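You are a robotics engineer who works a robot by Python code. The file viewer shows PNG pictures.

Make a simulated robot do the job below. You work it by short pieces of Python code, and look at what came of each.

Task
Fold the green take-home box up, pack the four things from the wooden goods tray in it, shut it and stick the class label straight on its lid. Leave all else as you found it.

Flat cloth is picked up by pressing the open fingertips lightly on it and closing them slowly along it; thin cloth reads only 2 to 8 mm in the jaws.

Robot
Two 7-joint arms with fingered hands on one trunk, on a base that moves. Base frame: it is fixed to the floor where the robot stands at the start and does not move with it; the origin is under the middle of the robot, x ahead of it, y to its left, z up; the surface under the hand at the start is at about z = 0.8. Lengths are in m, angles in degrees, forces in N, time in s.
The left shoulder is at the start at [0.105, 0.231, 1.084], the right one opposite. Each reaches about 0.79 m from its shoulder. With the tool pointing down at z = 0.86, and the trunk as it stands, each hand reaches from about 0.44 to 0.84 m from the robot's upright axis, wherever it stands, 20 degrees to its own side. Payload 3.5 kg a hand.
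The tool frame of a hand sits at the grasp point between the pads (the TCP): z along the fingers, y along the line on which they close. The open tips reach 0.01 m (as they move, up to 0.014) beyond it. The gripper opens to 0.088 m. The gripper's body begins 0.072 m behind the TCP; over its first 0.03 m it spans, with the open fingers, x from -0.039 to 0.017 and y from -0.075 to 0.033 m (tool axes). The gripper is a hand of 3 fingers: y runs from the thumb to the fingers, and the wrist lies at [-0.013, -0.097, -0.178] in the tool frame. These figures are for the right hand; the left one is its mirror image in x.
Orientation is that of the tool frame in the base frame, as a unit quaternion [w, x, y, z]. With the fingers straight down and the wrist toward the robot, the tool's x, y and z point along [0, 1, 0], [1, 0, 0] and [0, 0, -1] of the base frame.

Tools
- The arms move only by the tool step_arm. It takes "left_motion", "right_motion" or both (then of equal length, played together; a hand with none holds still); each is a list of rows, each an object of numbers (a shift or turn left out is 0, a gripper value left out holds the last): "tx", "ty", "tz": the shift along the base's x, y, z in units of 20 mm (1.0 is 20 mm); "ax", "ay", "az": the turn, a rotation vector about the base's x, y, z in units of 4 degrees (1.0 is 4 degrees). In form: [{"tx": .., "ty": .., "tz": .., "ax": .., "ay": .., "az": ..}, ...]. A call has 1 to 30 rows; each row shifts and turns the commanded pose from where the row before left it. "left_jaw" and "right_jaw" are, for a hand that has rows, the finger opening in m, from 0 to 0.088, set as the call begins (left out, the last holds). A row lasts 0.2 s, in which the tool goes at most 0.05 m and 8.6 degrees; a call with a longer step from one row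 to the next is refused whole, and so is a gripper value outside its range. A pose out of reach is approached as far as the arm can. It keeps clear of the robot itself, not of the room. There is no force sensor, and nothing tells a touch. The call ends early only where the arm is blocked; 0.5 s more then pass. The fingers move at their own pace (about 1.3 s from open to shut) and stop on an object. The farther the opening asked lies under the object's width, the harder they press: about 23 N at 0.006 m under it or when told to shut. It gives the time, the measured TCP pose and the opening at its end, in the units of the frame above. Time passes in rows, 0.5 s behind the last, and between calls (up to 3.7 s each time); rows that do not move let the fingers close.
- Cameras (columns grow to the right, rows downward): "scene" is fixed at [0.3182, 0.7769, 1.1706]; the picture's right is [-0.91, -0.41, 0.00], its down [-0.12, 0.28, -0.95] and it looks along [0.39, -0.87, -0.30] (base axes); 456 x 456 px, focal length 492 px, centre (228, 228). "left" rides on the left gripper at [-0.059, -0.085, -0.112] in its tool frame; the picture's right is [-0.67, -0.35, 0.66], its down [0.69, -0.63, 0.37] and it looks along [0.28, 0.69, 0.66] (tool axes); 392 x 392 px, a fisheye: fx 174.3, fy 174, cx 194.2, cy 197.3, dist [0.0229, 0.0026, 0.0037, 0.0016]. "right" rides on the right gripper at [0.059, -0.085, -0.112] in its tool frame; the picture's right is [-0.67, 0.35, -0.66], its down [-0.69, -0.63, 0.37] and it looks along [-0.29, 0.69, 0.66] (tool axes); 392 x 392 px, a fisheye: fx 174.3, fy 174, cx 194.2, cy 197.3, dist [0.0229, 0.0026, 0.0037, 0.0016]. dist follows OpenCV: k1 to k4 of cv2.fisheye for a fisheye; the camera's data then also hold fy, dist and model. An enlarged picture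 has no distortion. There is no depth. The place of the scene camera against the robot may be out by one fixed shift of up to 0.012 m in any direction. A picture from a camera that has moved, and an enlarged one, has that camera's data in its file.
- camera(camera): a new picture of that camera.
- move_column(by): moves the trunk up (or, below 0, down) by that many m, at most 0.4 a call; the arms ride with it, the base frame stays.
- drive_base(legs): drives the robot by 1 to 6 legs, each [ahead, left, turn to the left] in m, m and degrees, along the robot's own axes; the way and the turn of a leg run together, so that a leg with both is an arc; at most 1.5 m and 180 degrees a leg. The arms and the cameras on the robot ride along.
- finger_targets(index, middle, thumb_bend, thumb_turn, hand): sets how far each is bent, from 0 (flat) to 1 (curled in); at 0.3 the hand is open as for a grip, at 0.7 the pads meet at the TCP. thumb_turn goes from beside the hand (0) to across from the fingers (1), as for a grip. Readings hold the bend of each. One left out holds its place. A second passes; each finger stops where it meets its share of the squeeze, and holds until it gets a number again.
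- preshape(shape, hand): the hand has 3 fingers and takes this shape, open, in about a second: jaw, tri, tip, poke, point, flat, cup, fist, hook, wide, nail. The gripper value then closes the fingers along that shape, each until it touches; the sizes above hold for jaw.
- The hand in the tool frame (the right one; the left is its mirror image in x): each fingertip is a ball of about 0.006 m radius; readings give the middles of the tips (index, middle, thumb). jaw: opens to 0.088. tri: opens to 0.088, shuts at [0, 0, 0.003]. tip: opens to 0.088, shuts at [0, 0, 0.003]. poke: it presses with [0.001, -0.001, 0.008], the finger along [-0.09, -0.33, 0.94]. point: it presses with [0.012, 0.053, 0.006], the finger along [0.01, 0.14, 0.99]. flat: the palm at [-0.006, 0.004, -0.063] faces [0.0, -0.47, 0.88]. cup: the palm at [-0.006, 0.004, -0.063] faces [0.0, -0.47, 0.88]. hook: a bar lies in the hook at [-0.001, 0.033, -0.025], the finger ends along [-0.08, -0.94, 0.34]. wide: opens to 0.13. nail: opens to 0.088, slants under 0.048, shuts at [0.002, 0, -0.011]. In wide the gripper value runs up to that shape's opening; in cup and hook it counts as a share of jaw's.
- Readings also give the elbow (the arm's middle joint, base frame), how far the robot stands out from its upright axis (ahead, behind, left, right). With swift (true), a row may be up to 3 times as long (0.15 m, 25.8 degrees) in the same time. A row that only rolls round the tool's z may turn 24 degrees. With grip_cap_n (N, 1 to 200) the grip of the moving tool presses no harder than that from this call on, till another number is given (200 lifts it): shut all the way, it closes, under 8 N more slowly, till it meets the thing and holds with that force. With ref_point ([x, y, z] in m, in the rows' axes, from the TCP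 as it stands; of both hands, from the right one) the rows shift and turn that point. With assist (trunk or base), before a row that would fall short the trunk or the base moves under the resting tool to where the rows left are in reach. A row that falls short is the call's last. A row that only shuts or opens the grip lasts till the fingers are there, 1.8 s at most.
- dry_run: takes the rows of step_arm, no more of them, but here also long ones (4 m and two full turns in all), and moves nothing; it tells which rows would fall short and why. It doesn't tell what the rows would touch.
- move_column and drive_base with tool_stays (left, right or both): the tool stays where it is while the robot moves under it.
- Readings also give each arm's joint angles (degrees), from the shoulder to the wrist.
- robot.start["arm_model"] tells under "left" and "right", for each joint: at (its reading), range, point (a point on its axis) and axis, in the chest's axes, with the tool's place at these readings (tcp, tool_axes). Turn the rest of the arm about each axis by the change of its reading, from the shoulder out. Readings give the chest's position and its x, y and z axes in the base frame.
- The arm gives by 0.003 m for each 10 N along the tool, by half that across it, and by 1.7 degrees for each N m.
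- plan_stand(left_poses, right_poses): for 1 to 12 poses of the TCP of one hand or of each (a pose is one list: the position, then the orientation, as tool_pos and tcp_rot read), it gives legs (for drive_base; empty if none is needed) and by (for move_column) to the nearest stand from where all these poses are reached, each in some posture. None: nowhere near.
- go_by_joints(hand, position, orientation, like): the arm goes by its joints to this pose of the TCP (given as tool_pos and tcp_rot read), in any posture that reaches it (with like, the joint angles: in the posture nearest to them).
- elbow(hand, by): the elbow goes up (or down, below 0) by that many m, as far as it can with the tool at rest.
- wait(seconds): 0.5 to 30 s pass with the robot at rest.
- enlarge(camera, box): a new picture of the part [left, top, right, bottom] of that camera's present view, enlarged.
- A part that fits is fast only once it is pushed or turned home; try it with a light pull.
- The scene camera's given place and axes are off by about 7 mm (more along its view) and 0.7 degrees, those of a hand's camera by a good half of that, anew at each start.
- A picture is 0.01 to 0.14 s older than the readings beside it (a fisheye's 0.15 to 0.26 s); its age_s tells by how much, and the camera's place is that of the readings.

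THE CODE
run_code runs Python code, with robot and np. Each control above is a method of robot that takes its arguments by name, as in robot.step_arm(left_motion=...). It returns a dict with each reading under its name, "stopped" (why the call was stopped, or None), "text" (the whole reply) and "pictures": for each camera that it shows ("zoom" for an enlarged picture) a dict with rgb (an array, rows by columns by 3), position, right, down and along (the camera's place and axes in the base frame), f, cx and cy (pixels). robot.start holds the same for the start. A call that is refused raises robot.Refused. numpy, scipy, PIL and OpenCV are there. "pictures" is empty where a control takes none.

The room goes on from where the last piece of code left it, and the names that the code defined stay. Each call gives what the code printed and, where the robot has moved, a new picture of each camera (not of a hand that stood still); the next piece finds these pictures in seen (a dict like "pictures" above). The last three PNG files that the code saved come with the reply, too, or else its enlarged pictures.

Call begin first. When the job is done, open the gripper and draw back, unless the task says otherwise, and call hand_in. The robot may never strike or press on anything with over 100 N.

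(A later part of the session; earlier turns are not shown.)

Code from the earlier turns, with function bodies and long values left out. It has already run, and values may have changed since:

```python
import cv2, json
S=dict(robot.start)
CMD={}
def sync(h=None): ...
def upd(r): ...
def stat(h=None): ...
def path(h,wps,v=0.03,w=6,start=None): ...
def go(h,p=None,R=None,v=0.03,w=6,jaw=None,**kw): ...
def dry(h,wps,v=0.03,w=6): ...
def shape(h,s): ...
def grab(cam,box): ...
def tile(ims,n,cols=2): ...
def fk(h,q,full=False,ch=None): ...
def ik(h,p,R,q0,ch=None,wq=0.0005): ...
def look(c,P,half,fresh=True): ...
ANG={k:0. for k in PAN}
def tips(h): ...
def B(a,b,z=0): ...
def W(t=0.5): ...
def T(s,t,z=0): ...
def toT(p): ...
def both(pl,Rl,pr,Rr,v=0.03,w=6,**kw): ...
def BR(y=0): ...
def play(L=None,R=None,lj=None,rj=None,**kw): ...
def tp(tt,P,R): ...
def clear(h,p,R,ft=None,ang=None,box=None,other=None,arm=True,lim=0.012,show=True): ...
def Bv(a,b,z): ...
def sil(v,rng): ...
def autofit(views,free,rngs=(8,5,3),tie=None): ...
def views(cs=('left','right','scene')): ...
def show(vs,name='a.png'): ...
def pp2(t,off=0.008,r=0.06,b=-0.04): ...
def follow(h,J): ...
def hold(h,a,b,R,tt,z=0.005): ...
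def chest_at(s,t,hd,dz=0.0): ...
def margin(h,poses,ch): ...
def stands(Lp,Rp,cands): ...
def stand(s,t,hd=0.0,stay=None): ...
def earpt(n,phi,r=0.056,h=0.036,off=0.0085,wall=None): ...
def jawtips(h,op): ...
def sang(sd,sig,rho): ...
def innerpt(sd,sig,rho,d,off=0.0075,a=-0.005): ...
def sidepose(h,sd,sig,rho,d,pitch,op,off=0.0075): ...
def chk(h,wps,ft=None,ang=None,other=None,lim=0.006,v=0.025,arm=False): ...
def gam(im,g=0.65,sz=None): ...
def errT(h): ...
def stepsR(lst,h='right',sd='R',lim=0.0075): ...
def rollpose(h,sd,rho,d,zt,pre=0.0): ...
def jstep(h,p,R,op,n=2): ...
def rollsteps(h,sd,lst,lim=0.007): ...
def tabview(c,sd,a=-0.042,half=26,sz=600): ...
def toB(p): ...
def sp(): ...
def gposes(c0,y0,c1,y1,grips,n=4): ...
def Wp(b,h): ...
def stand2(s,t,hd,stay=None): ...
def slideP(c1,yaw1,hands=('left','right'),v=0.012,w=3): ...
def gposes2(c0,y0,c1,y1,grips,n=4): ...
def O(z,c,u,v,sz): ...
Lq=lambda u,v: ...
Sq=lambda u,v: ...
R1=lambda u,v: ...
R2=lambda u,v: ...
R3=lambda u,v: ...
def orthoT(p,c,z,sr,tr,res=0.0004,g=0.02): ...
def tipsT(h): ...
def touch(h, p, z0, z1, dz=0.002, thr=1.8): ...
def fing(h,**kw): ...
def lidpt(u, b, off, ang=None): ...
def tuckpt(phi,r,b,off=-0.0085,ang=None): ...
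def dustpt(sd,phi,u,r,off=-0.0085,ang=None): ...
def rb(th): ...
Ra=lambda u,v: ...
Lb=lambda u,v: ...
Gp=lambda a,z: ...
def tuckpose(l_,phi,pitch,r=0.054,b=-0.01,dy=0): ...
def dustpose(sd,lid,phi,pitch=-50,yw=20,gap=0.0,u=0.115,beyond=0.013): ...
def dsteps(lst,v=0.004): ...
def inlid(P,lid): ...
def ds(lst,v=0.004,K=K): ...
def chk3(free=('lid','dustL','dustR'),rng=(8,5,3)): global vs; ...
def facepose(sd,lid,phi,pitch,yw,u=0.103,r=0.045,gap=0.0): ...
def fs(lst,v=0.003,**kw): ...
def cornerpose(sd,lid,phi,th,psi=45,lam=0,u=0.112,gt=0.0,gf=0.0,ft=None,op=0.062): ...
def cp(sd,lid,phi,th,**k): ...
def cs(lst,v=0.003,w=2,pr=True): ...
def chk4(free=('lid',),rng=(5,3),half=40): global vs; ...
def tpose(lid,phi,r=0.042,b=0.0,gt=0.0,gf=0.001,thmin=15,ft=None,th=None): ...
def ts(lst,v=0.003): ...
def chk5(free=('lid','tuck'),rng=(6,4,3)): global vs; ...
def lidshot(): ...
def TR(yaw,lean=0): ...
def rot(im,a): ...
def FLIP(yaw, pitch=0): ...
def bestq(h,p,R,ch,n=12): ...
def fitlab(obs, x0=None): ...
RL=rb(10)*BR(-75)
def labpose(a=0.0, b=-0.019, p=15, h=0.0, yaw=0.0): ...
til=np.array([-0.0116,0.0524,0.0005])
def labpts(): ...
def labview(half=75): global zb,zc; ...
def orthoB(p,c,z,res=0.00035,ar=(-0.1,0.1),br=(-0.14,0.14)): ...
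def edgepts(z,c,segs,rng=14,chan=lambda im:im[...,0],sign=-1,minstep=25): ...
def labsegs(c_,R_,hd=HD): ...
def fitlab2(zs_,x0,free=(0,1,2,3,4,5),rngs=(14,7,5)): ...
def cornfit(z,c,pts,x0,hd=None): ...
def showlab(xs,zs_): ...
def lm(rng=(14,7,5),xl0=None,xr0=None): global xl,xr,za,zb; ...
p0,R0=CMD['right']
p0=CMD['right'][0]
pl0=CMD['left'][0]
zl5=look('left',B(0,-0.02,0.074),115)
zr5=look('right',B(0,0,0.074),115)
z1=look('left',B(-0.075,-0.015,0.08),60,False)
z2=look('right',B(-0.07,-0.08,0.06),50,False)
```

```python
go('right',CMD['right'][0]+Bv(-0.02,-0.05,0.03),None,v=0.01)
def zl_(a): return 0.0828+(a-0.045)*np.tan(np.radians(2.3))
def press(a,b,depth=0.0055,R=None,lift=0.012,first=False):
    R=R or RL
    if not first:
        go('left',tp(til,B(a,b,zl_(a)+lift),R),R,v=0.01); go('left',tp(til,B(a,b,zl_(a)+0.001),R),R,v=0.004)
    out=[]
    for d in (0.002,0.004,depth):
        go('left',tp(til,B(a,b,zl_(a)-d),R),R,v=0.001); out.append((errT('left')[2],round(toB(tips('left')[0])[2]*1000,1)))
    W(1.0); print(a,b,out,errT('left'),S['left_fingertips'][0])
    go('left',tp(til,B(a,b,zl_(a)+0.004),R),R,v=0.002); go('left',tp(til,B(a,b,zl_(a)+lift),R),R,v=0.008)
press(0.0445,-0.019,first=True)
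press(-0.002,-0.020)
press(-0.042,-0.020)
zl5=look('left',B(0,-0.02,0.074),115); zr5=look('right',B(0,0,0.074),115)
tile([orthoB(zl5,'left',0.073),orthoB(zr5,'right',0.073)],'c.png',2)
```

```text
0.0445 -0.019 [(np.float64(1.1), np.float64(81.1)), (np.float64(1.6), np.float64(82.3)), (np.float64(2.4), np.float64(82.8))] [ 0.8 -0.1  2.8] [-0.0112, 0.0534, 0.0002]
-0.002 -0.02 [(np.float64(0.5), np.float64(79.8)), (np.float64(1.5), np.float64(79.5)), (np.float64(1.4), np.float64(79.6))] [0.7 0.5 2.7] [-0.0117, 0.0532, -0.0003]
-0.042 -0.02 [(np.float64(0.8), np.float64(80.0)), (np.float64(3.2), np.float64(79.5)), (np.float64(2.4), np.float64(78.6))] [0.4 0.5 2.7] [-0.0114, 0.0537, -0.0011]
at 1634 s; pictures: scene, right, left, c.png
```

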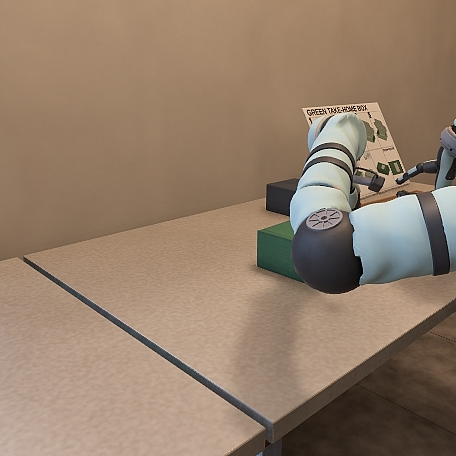

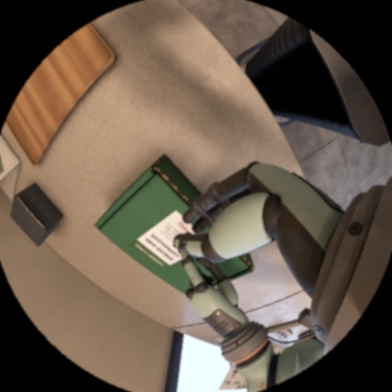

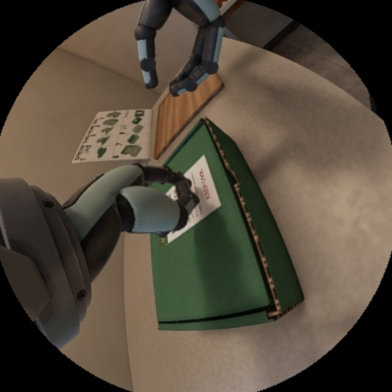

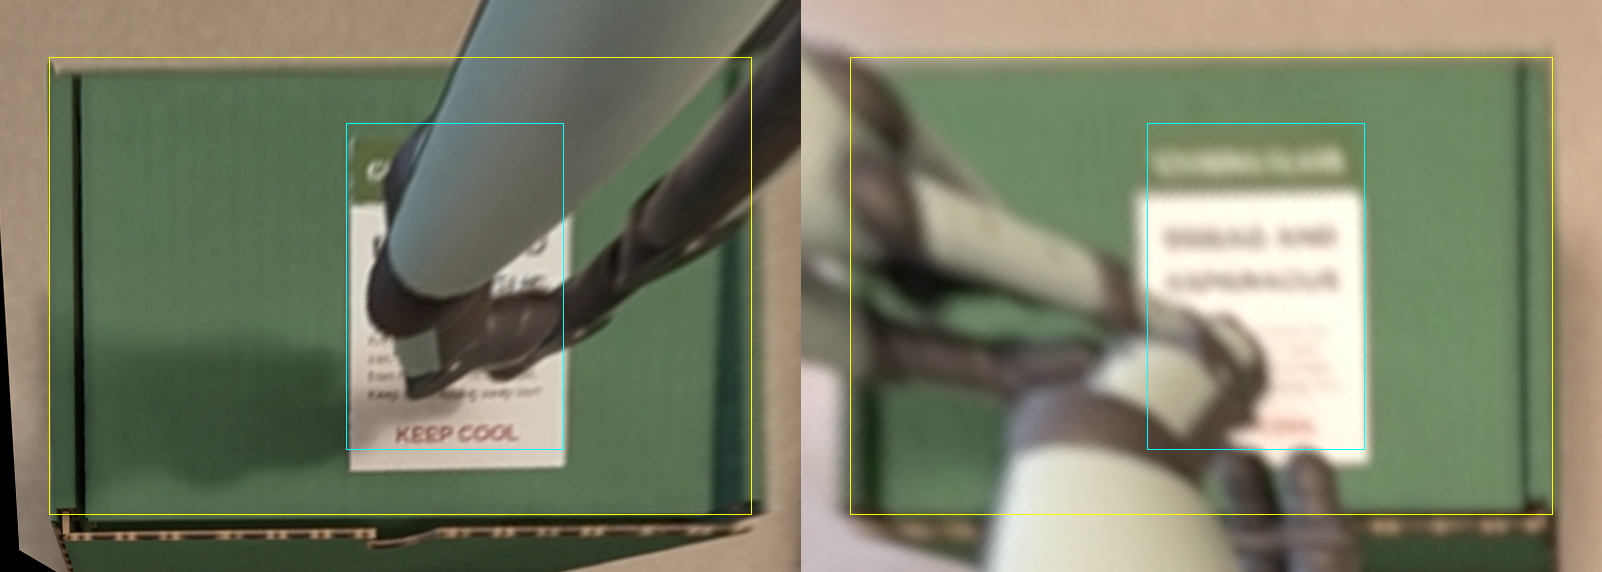

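```python
wr=[(B(-0.07,-0.19,0.17),None)]; r=dry('right',wr); assert 'every row' in r['text']
go('right',wr[0][0],None,v=0.015)
for a,b in [(-0.050,-0.049),(-0.018,-0.049),(0.014,-0.049),(0.045,-0.049),(0.045,0.009),(0.014,0.009),(-0.018,0.009),(-0.050,0.009),(-0.022,-0.02),(0.02,-0.02)]:
    press(a,b,depth=0.006)
go('left',tp(til,B(0.05,0.05,0.15),RL),RL,v=0.015)
zl5=look('left',B(0,-0.0,0.074),115); zr5=look('right',B(0,0,0.074),115)
tile([orthoB(zl5,'left',0.072),orthoB(zr5,'right',0.072)],'c.png',2)
```

```text
every row is in reach
right fingertips at the last pose, as now bent (base frame): [[0.369, -0.308, 0.958], [0.374, -0.295, 0.958], [0.377, -0.307, 0.98]]
-0.05 -0.049 [(np.float64(0.3), np.float64(78.1)), (np.float64(2.0), np.float64(78.1)), (np.float64(1.8), np.float64(75.9))] [1.1 1.1 1.9] [-0.012, 0.0528, 0.0001]
-0.018 -0.049 [(np.float64(-0.4), np.float64(78.8)), (np.float64(2.8), np.float64(80.8)), (np.float64(3.5), np.float64(79.5))] [1.5 0.4 3.3] [-0.0125, 0.0538, 0.0005]
0.014 -0.049 [(np.float64(-0.0), np.float64(80.8)), (np.float64(2.2), np.float64(81.4)), (np.float64(3.6), np.float64(81.2))] [0.1 0.8 3.9] [-0.0109, 0.0535, -0.0006]
0.045 -0.049 [(np.float64(0.5), np.float64(82.8)), (np.float64(0.8), np.float64(80.6)), (np.float64(3.1), np.float64(81.7))] [0.1 0.1 3. ] [-0.0106, 0.053, -0.001]
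0.045 0.009 [(np.float64(-0.5), np.float64(81.5)), (np.float64(0.4), np.float64(79.5)), (np.float64(3.0), np.float64(80.8))] [ 1.6 -0.1  3.9] [-0.0109, 0.0542, -0.0009]
0.014 0.009 [(np.float64(0.6), np.float64(80.6)), (np.float64(1.7), np.float64(79.8)), (np.float64(2.2), np.float64(78.8))] [0.5 0.3 2.3] [-0.0109, 0.0534, 0.0002]
-0.018 0.009 [(np.float64(0.6), np.float64(79.7)), (np.float64(2.5), np.float64(80.0)), (np.float64(1.9), np.float64(77.7))] [1.3 1.2 2.8] [-0.0109, 0.0526, -0.0013]
-0.05 0.009 [(np.float64(0.2), np.float64(78.1)), (np.float64(1.3), np.float64(77.4)), (np.float64(3.1), np.float64(77.8))] [2.2 0.5 2.9] [-0.0102, 0.0527, 0.0002]
-0.022 -0.02 [(np.float64(0.2), np.float64(79.7)), (np.float64(2.6), np.float64(79.3)), (np.float64(3.7), np.float64(81.1))] [ 1.9 -0.7  3.7] [-0.0102, 0.0533, 0.0002]
0.02 -0.02 [(np.float64(-1.2), np.float64(79.4)), (np.float64(1.1), np.float64(81.6)), (np.float64(2.5), np.float64(79.5))] [1.4 0.7 1.2] [-0.0103, 0.0529, 0.0002]
at 1716 s; pictures: scene, right, left, c.png
```

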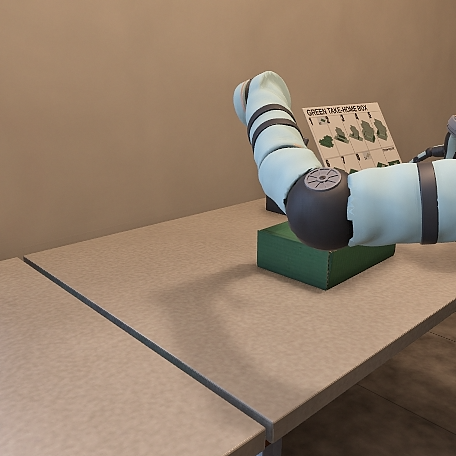

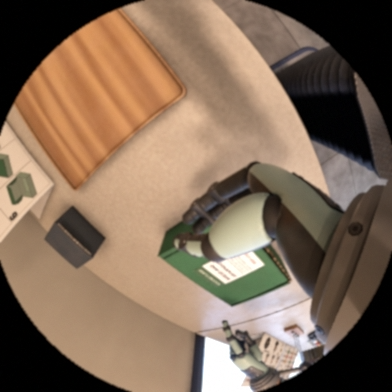

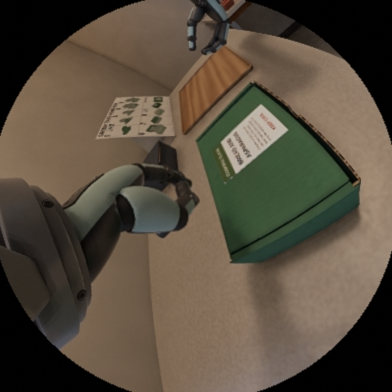

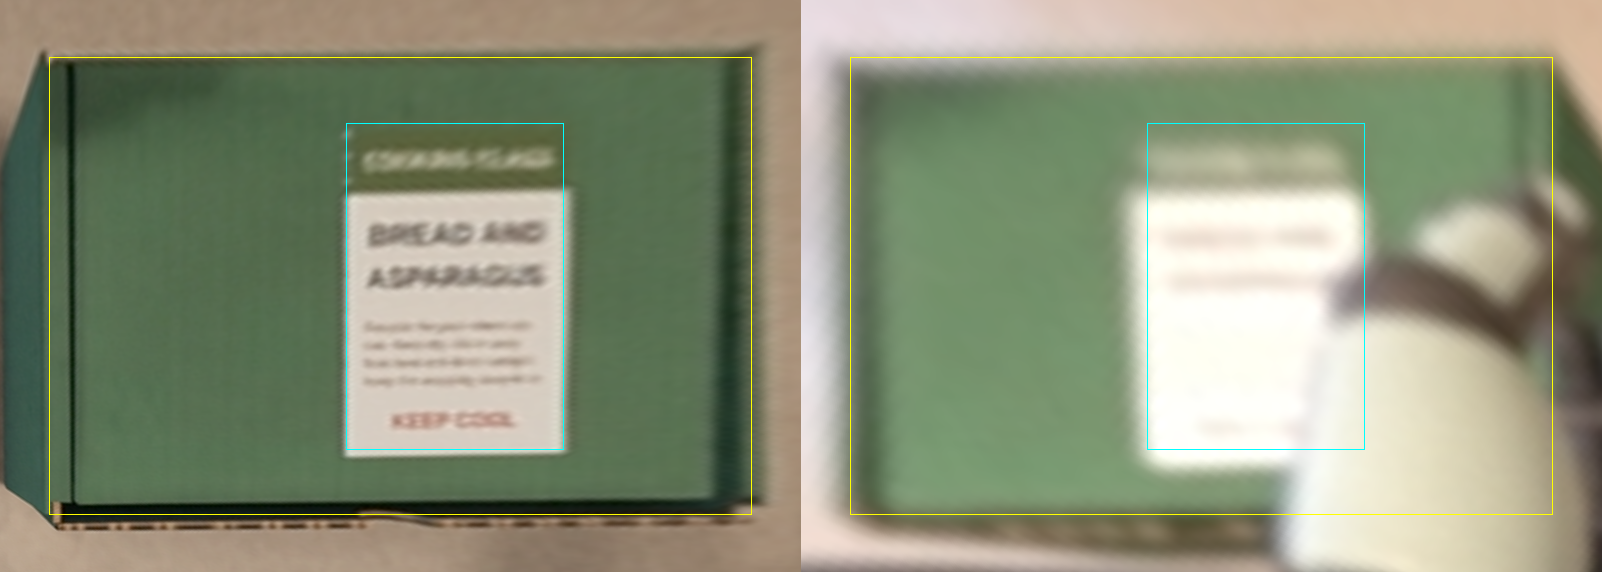

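```python
go('right',T(0.56,-0.20,0.22),FLIP(0,15),v=0.02,w=3)
q0=np.array(S['right_joint angles'],float); Ph=T(0.55,-0.19,0.25); Rh=TR(0,30)
q1,e=ik('right',Ph,Rh,np.array([105.9,76.7,-77.9,116.4,61.,-75.2,102.3])); print(np.round(q0),np.round(q1),e)
for k in np.linspace(0,1,5):
    P,RR=fk('right',q0+(q1-q0)*k); print(np.round(toT(P),3),np.round(toT(P+RR@[0.059,-0.085,-0.112]),3))
qq=Rh.as_quat(); r=upd(robot.go_by_joints(hand='right',position=[float(x) for x in Ph],orientation=[float(qq[3]),float(qq[0]),float(qq[1]),float(qq[2])],like=[float(x) for x in q1])); print(r['stopped']); sync()
shape('left','jaw'); 
wr=[(B(-0.11,-0.03,0.13),rb(35)*BR(0))]; r=dry('right',wr); assert 'every row' in r['text']
play(R=path('right',wr,0.02,4),rj=0.004); stat()
ANG.update(front=86,back=90,lid=93,tuck=86)
vs=views(); autofit(vs,['x','y','yaw'],(4,3)); autofit(vs,['front','back'],(3,)); show(vs)
```

```text
[107.  72. -77. 112.  96. -88. -85.] [107.  77. -78. 121.  62. -79. 106.] 1.0749094271956122e-05
[ 0.556 -0.201  0.225] [ 0.47  -0.26   0.336]
[ 0.552 -0.225  0.231] [ 0.423 -0.265  0.3  ]
[ 0.545 -0.229  0.229] [ 0.397 -0.226  0.267]
[ 0.544 -0.214  0.232] [ 0.401 -0.17   0.266]
[ 0.55 -0.19  0.25] [ 0.42  -0.131  0.305]
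None
left jaw [0.3, 0.36, 0.34, 0.97] [[-0.0052, 0.05, 0.0021], [0.009, 0.043, 0.0041], [-0.0019, -0.0452, 0.003]] 0.0799
every row is in reach
right fingertips at the last pose, as now bent (base frame): [[0.403, -0.137, 0.93], [0.398, -0.15, 0.93], [0.384, -0.134, 0.918]]
left pos [ 0.5907 -0.0736  0.9473] err mm [0.1 0.3 0.3] rot err [-0.1 -0.1 -0.1] open 0.088 jaw q [77.1, 52.9, -33.0, 82.5, 116.5, -91.3, -10.2]
right pos [ 0.3917 -0.1377  0.9279] err mm [-0.6  1.3 -0.6] rot err [-0.3  0.3  0.5] open 0.0049 jaw q [105.7, 29.3, -86.8, 128.4, 82.3, -149.3, 173.7]
fit {'x': 0.508, 'y': -0.1525, 'yaw': -21.4} [0.5272 0.0581] med 1.12 {'base': 72, 'front': 72, 'back': 51, 'lid': 28, 'tuck': 29, 'feL': 20, 'beL': 27, 'sideL': 78, 'spineL': 15, 'innerL': 6, 'dustL': 1, 'feR': 12, 'beR': 2, 'sideR': 30, 'spineR': 19, 'innerR': 17, 'dustR': 1}
fit {'front': 85.7, 'back': 89.7} [0.5272 0.0581] med 1.05 {'base': 72, 'front': 71, 'back': 51, 'lid': 27, 'tuck': 29, 'feL': 20, 'beL': 27, 'sideL': 78, 'spineL': 15, 'innerL': 7, 'feR': 11, 'beR': 2, 'sideR': 30, 'spineR': 20, 'innerR': 17, 'dustR': 1}
at 1726 s; pictures: scene, right, left, a.png
```

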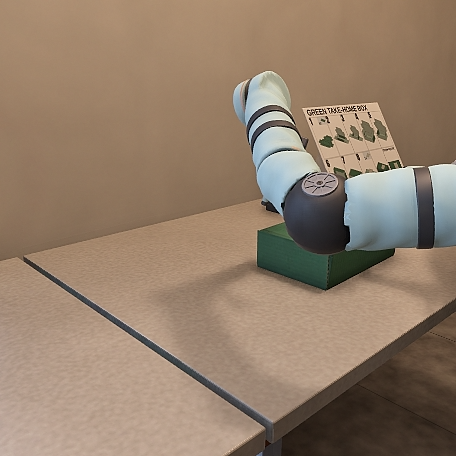

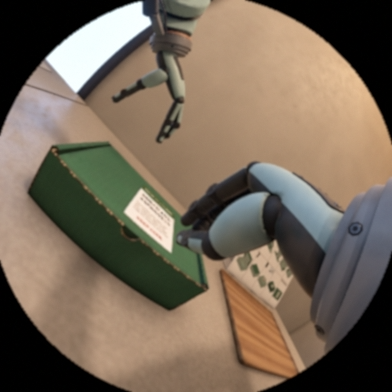

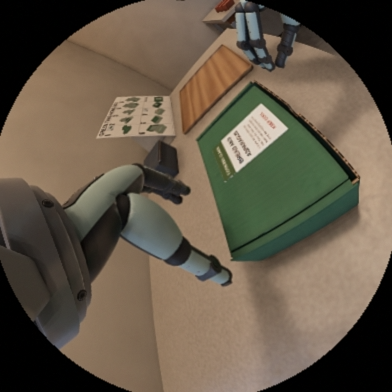

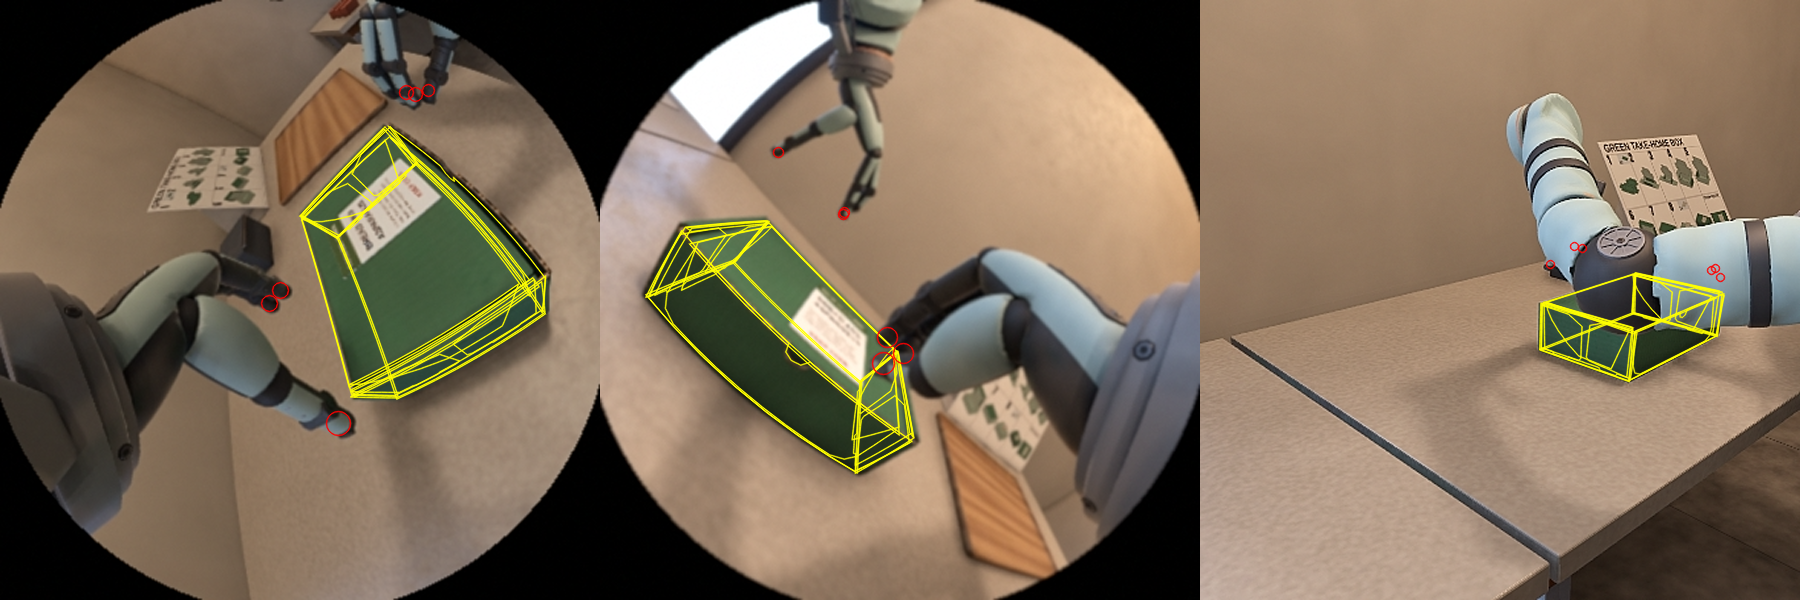

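```python
RB=rb(5)*BR(-87); pB=B(0.0895,0.0,0.056)
wl=[(B(0.11,0.01,0.13),RB),(pB+Bv(0.012,0,0),RB),(pB+Bv(0.002,0,0),RB)]
RF=rb(30)*BR(25); ftR=np.array(S['right_fingertips']); k=int(np.argmax(RF.apply(ftR)@Bv(1,0,0))); tf=ftR[k]; print(k,np.round([RF.apply(f)@Bv(1,0,0)*1000 for f in ftR],1))
wr=[(tp(tf,B(-0.115,-0.025,0.10),RF),RF),(tp(tf,B(-0.105,-0.025,0.058),RF),RF)]
r=dry('left',wl); r2=dry('right',wr+[(tp(tf,B(-0.084,-0.025,0.058),RF),RF)])
clear('right',tp(tf,B(-0.089,-0.025,0.058),RF),RF,lim=0.008)
assert 'every row' in r['text'] and 'every row' in r2['text']
play(L=path('left',wl[:2],0.012,3),lj=0.085); play(L=path('left',wl[2:],0.003,3)); play(R=path('right',wr,0.012,3)); stat()
print([np.round(toB(t)*1000,1) for t in tips('left')],[np.round(toB(t)*1000,1) for t in tips('right')])
def fview():
    z1=look('left',B(0.08,0.0,0.06),70); z2=look('right',B(-0.08,0.06,0.06),60); z3=look('left',B(-0.075,0.11,0.07),40,False)
    tile([cv2.resize(gam(z['rgb'],0.7),(600,600),interpolation=cv2.INTER_CUBIC) for z in (z1,z2,z3)],'b.png',3)
fview()
```

```text
1 [ 5.8 11.7 -4.6]
every row is in reach
left fingertips at the last pose, as now bent (base frame): [[0.572, -0.23, 0.852], [0.585, -0.235, 0.853], [0.608, -0.137, 0.853]]
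every row is in reach
right fingertips at the last pose, as now bent (base frame): [[0.419, -0.13, 0.853], [0.42, -0.144, 0.855], [0.405, -0.136, 0.848]]
right ik 0.00 [109, 34, -103, 125, 47, -102, 136] [(-4, 'mid2', 'front'), (3, 'idx2', 'front'), (5, 'mid2', 'lid'), (5, 'mid2', 'tuck')]
left pos [ 0.5909 -0.1854  0.8544] err mm [-2.3  0.5 -0.1] rot err [-0.5 -0.2 -0. ] open 0.0819 jaw q [84.0, 26.9, -37.6, 46.2, 112.2, -90.3, -34.7]
right pos [ 0.3923 -0.1272  0.8532] err mm [ 0.2  1.4 -1.3] rot err [-0.4  0.2  0.4] open 0.0049 jaw q [101.9, 32.6, -98.1, 126.8, 47.6, -108.9, 134.0]
[array([ 87.2, -48.6,  53. ]), array([101. , -48.7,  53.7]), array([86.4, 48.3, 53.3])] [array([-111.3,  -10.7,   54.1]), array([-105.3,  -23.5,   56.7]), array([-121.6,  -21.5,   48.9])]
at 1736 s; pictures: scene, right, left, b.png
```

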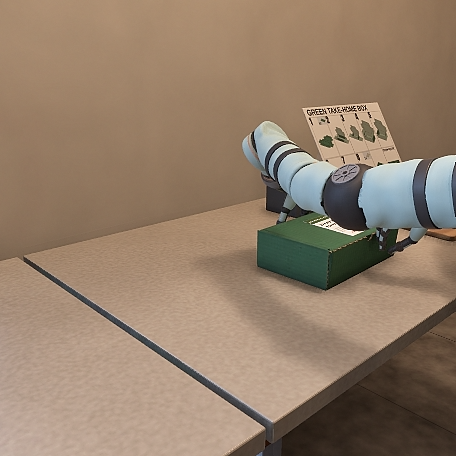

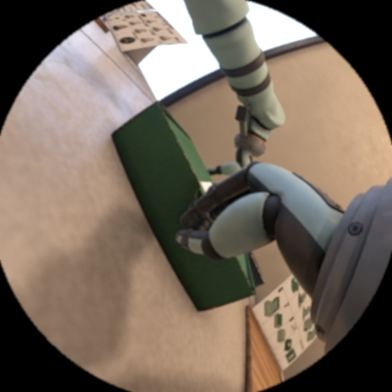

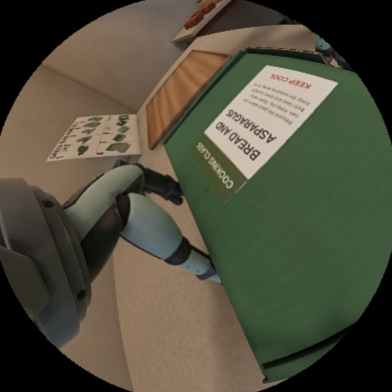

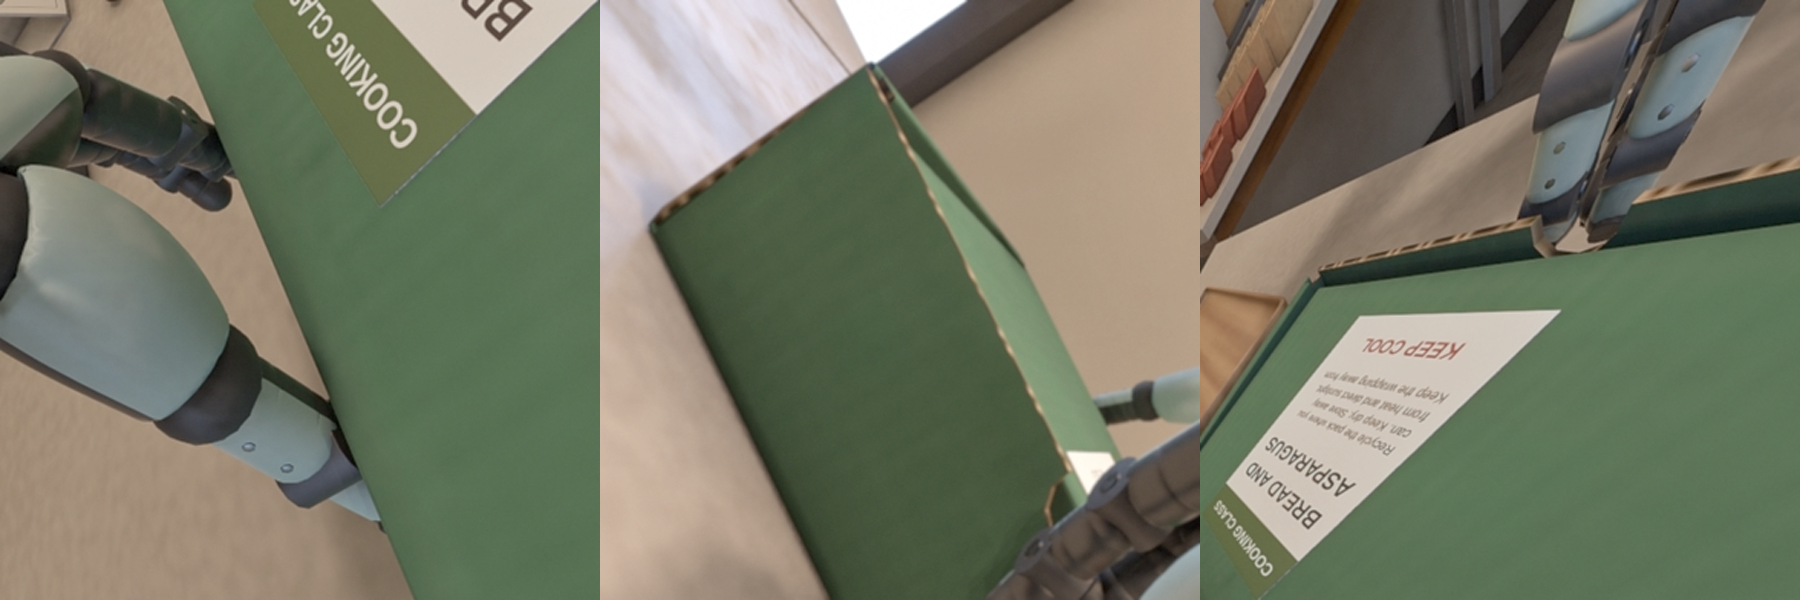

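```python
ims=[]
for a in (-0.097,-0.094,-0.092,-0.090,-0.088,-0.086):
    go('right',tp(tf,B(a,-0.025,0.058),RF),RF,v=0.0015); print(a,errT('right'),errT('left'),np.round(toB(tips('right')[1])*1000,1),np.round(toB(tips('left')[0])*1000,1))
    z=look('left',B(-0.078,-0.07,0.07),30); ims.append(cv2.resize(gam(z['rgb'],0.7),(520,520),interpolation=cv2.INTER_CUBIC))
tile(ims,'b.png',3)
```

```text
-0.097 [-1.7  0.9 -2.1] [-2.5 -0.4 -0.1] [-99.4 -24.6  57. ] [ 87.  -48.5  53. ]
-0.094 [-2.4  1.4 -1.8] [-2.4 -0.5  0.1] [-96.6 -23.9  57. ] [ 87.1 -48.6  53.2]
-0.092 [-3.   0.7 -1.5] [-2.2 -0.4  0. ] [-96.2 -24.3  56.6] [ 87.3 -48.5  53.1]
-0.09 [-1.9  0.9 -1.3] [-2.1 -0.3  0.1] [-94.  -23.9  58.3] [ 88.1 -49.5  54.5]
-0.088 [-3.6  2.  -1.4] [-1.8 -1.3  1. ] [-93.2 -23.1  57.1] [ 87.  -49.5  53.8]
-0.086 [-5.9  1.1 -0.5] [-0.3 -0.1  0.5] [-94.2 -23.7  57.7] [ 89.2 -42.8  52.9]
at 1745 s; pictures: scene, right, left, b.png
```

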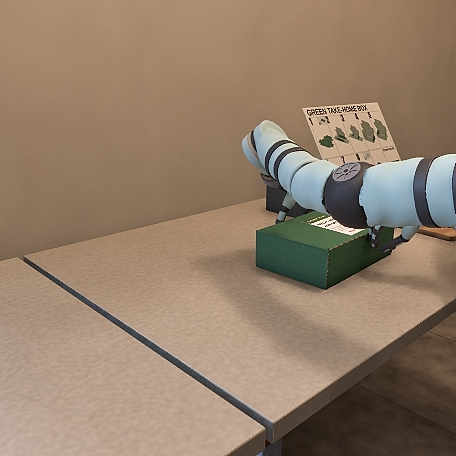

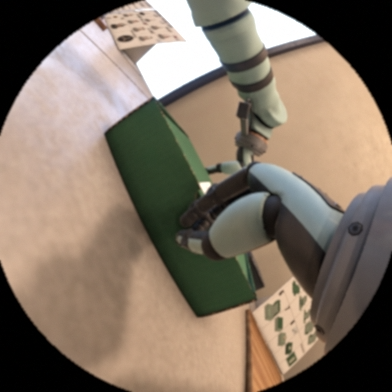

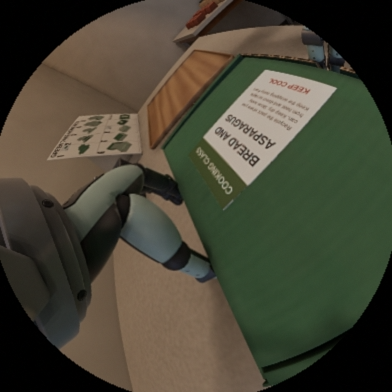

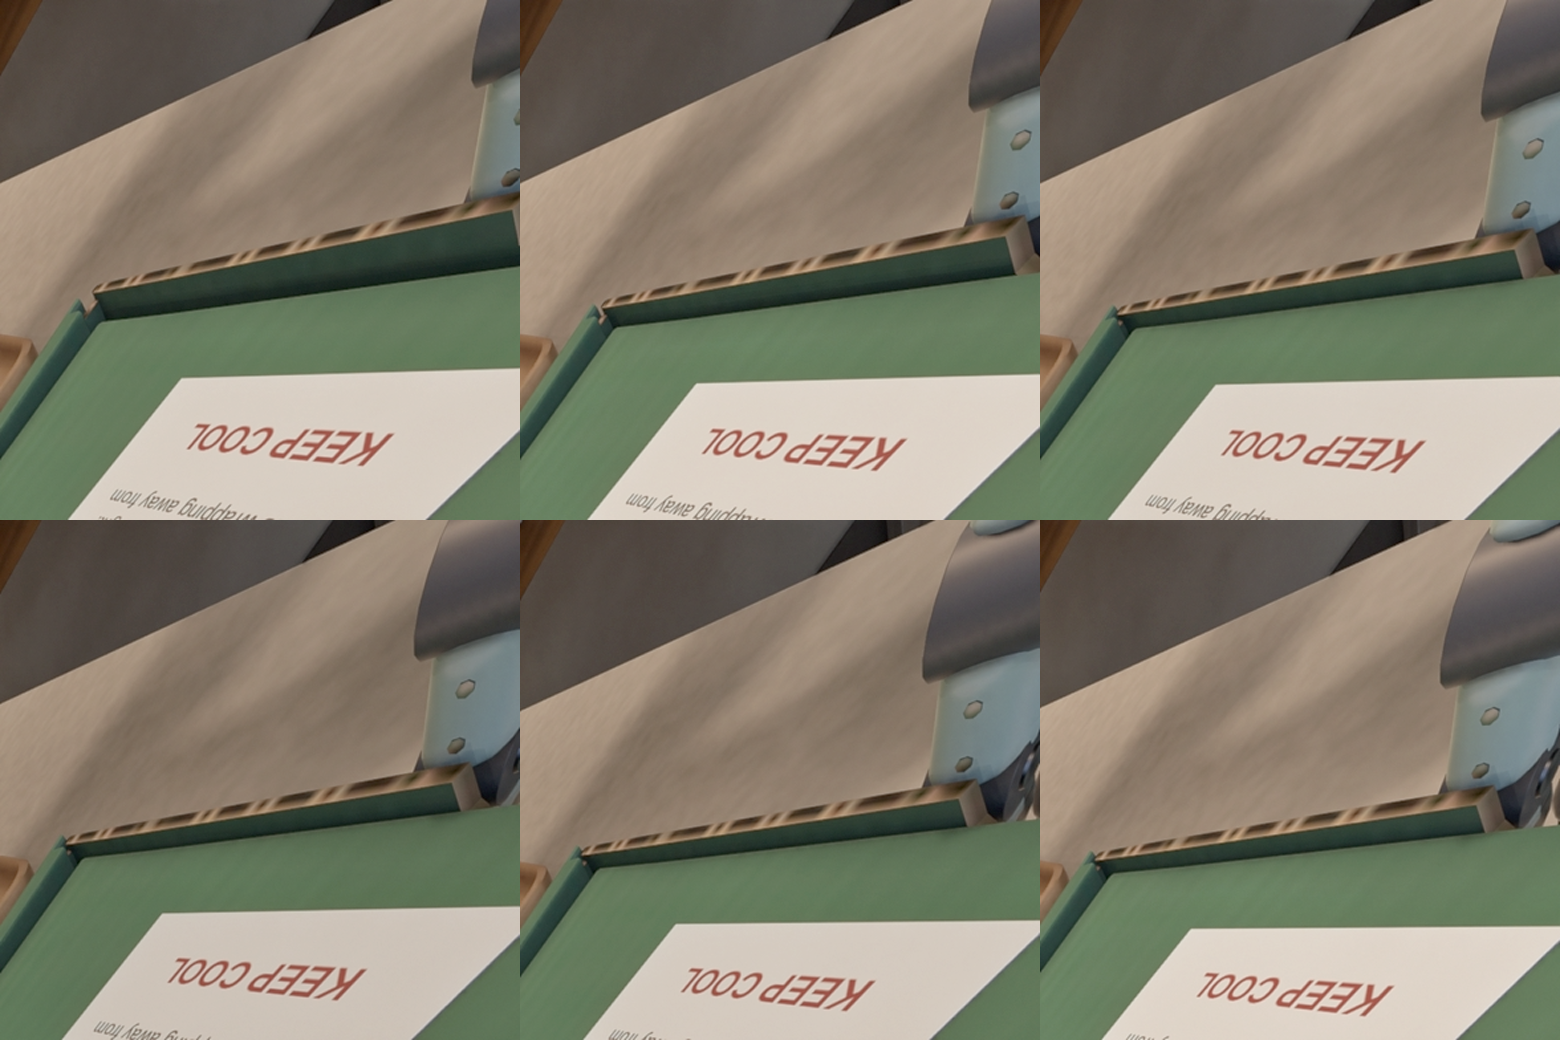

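```python
go('right',tp(tf,B(-0.100,-0.025,0.058),RF),RF,v=0.002); go('right',tp(tf,B(-0.115,-0.025,0.11),RF),RF,v=0.008); W(2)
print(errT('left'),np.round(toB(tips('left')[0])*1000,1))
z=look('left',B(-0.078,-0.07,0.07),30); z2=look('right',B(-0.078,0.11,0.05),35); z3=look('right',B(-0.078,-0.11,0.05),35,False)
tile([cv2.resize(gam(q['rgb'],0.7),(560,560),interpolation=cv2.INTER_CUBIC) for q in (z,z2,z3)],'b.png',3)
```

```text
[-2.1  0.9 -0.9] [ 87.5 -47.3  52.3]
at 1752 s; pictures: scene, right, left, b.png
```

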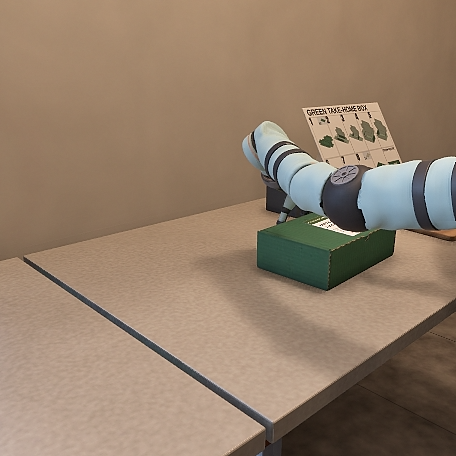

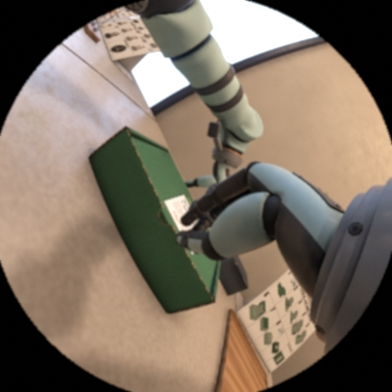

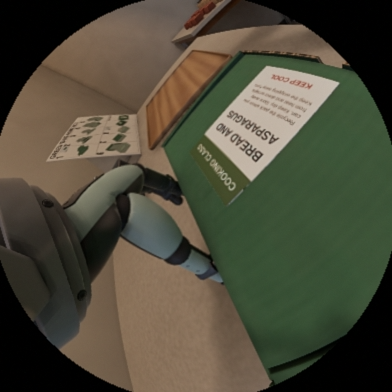

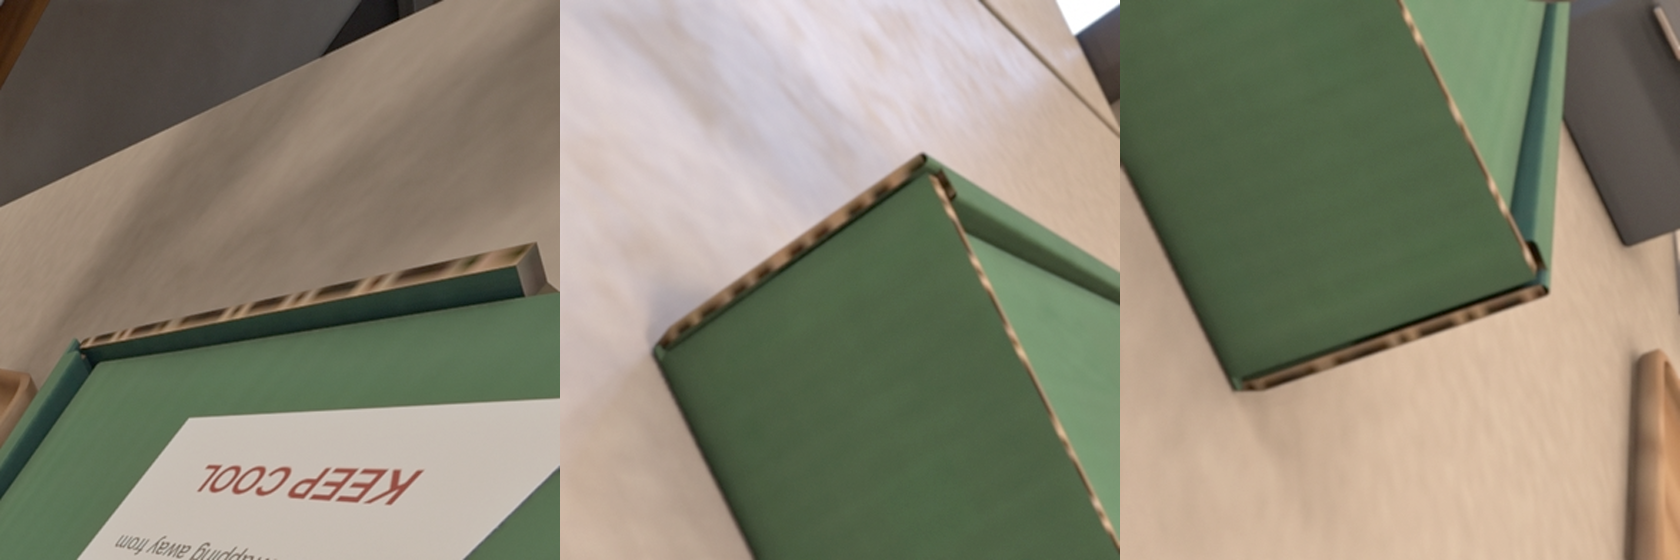

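```python
RD=rb(8)*BR(20); ftR=np.array(S['right_fingertips']); k=int(np.argmin(RD.apply(ftR)[:,2])); td=ftR[k]; print(k,np.round(RD.apply(ftR)[:,2]*1000,1))
C=clear('left',CMD['left'][0],CMD['left'][1],show=False)
wr=[(tp(td,B(-0.035,-0.02,0.11),RD),RD),(tp(td,B(-0.035,-0.02,0.086),RD),RD)]
for w_ in wr: clear('right',*w_,other=C,lim=0.03)
r=dry('right',wr); assert 'every row' in r['text']
play(R=path('right',wr,0.008,3))
box0=None
def shot():
    return grab('left',[180,35,350,205])['rgb']
i0=shot()
for z in (0.081,0.079,0.0775,0.076):
    go('right',tp(td,B(-0.035,-0.02,z),RD),RD,v=0.001); print(z,errT('right'),np.round(toB(tips('right')[k])*1000,1))
i1=shot()
go('right',tp(td,B(-0.026,-0.02,0.076),RD),RD,v=0.001); print(errT('right'),errT('left'),np.round(toB(tips('right')[k])*1000,1))
i2=shot()
go('right',tp(td,B(-0.026,-0.02,0.10),RD),RD,v=0.003)
i3=shot()
tile([cv2.resize(gam(i,0.8),(700,700),interpolation=cv2.INTER_CUBIC) for i in (i0,i1,i2,i3)],'b.png',2)
```

```text
2 [-2.5 -1.9 -3.7]
right ik 0.00 [105, 38, -80, 103, 75, -82, 98] []
right ik 0.00 [106, 38, -85, 103, 71, -78, 101] [(8, 'th2', 'lid'), (9, 'idx2', 'lid'), (10, 'mid2', 'lid')]
every row is in reach
right fingertips at the last pose, as now bent (base frame): [[0.481, -0.153, 0.884], [0.481, -0.167, 0.885], [0.465, -0.158, 0.883]]
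0.081 [-2.2  0.1  1.9] [-38.4 -20.6  82.7]
0.079 [-3.3  0.3  2.9] [-37.  -20.2  82.9]
0.0775 [-2.8  1.7  4.5] [-38.  -19.4  82. ]
0.076 [-3.3  1.5  5.5] [-37.7 -18.9  82. ]
[-7.1  1.3  6.9] [-4.8 -0.9  2.1] [-38.3 -20.2  80.9]
at 1764 s; pictures: scene, right, left, b.png
```

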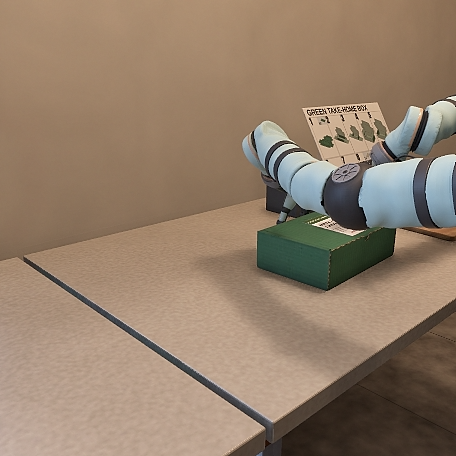

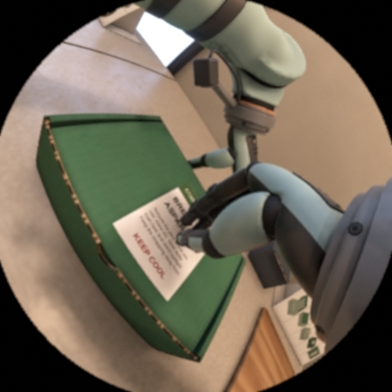

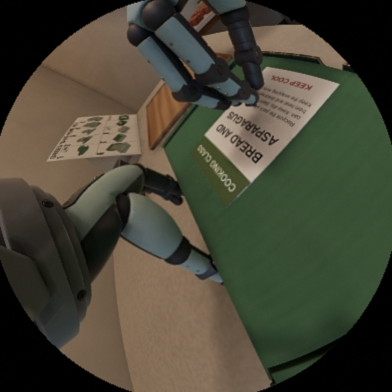

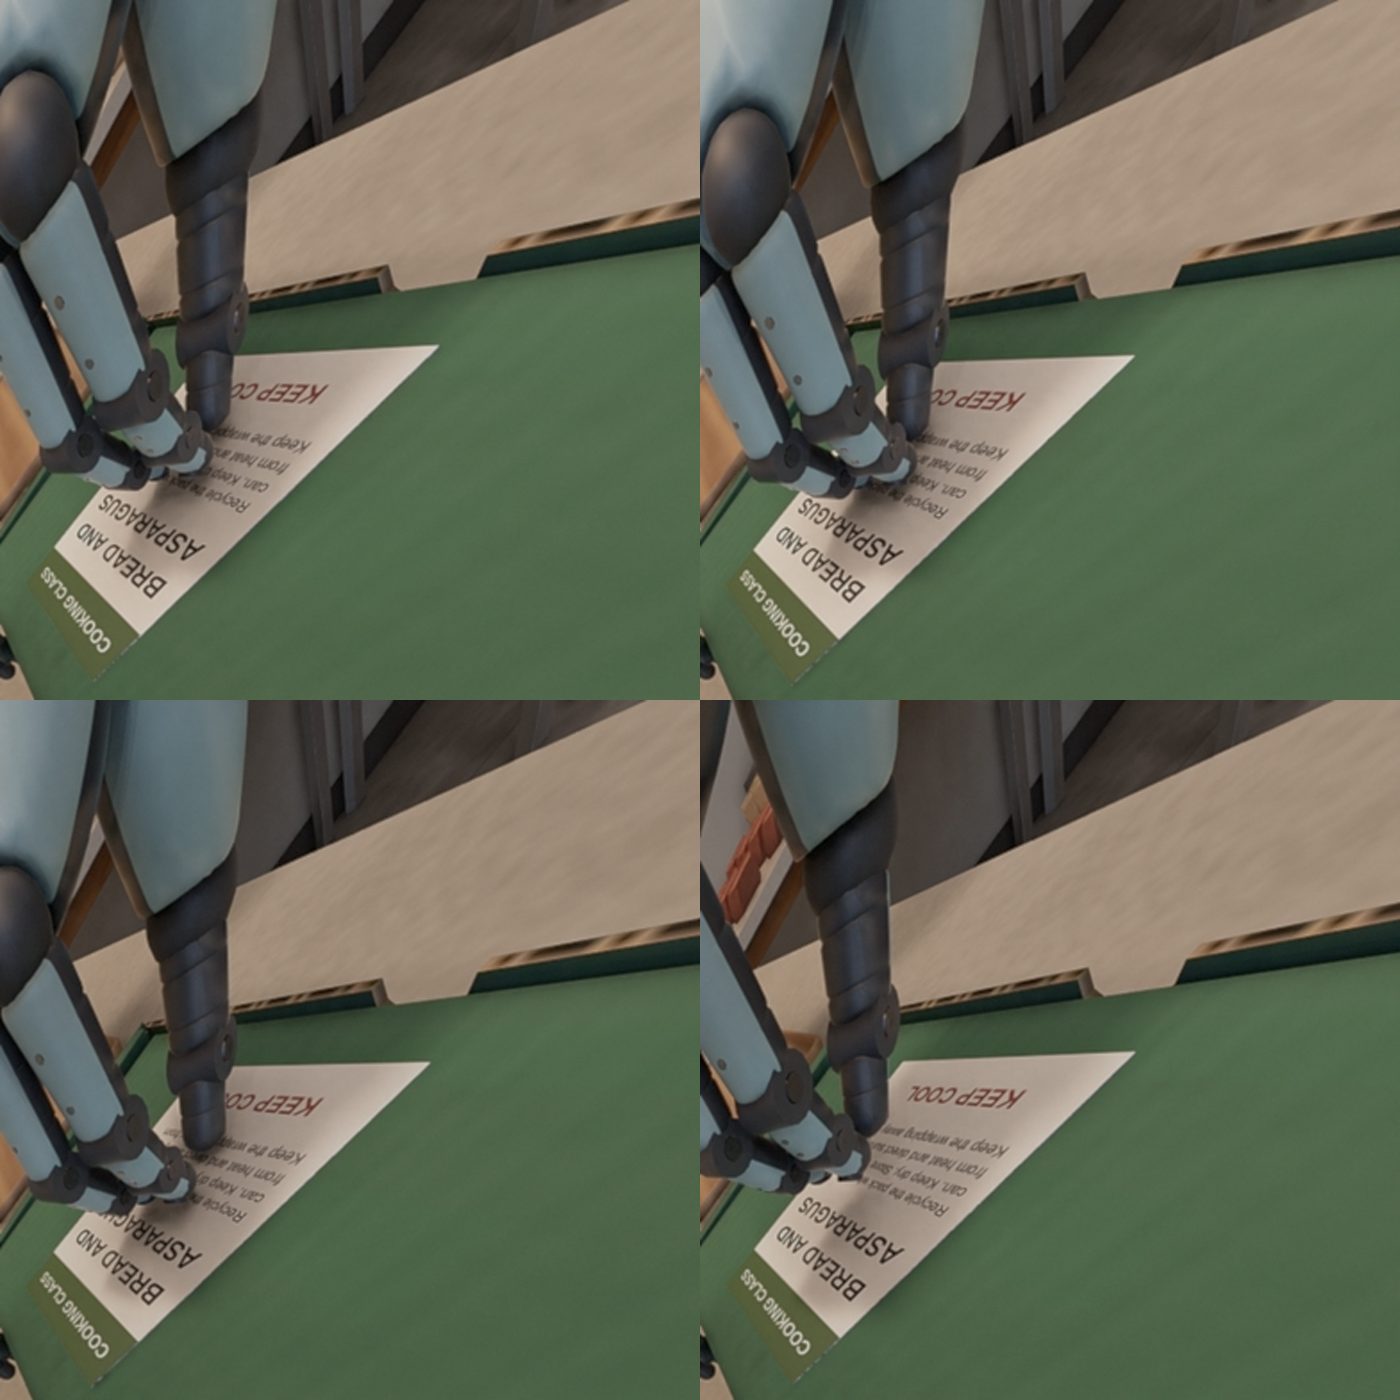

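```python
go('right',CMD['right'][0]+Bv(0,0,0.05),None,v=0.01)
play(L=path('left',[(CMD['left'][0]+Bv(0.012,0,0),None)],0.004,3))
wl=[(B(0.10,0.03,0.14),None),(B(0.06,0.10,0.19),rb(10)*BR(-60)),(T(0.50,0.27,0.20),TR(-20,15))]
r=dry('left',wl); assert 'every row' in r['text']
wr=[(B(0.06,-0.15,0.21),rb(-5)*BR(10))]; r=dry('right',wr); assert 'every row' in r['text']
play(R=path('right',wr,0.015,3),rj=0.088,grip_cap_n=200); play(L=path('left',wl,0.015,3),lj=0.088); W(1)
ANG.update(front=90,back=90,lid=92.5,tuck=88)
vs=views(); autofit(vs,['x','y','yaw'],(4,3)); show(vs)
zr5=look('right',B(0,0,0.074),95); zl5=look('left',B(0,0,0.074),80)
tile([orthoB(zl5,'left',0.072),orthoB(zr5,'right',0.072)],'c.png',2)
```

```text
every row is in reach
left fingertips at the last pose, as now bent (base frame): [[0.595, 0.019, 1.007], [0.605, 0.028, 1.008], [0.53, 0.086, 0.983]]
every row is in reach
right fingertips at the last pose, as now bent (base frame): [[0.515, -0.31, 1.002], [0.513, -0.323, 1.002], [0.499, -0.311, 1.004]]
fit {'x': 0.506, 'y': -0.1493, 'yaw': -21.1} [0.5241 0.0603] med 1.16 {'base': 59, 'front': 26, 'back': 71, 'lid': 52, 'tuck': 19, 'feL': 14, 'beL': 29, 'sideL': 54, 'spineL': 5, 'innerL': 5, 'dustL': 1, 'beR': 4, 'sideR': 23, 'spineR': 28, 'innerR': 13, 'dustR': 2}
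at 1783 s; pictures: scene, right, left, a.png, c.png
```

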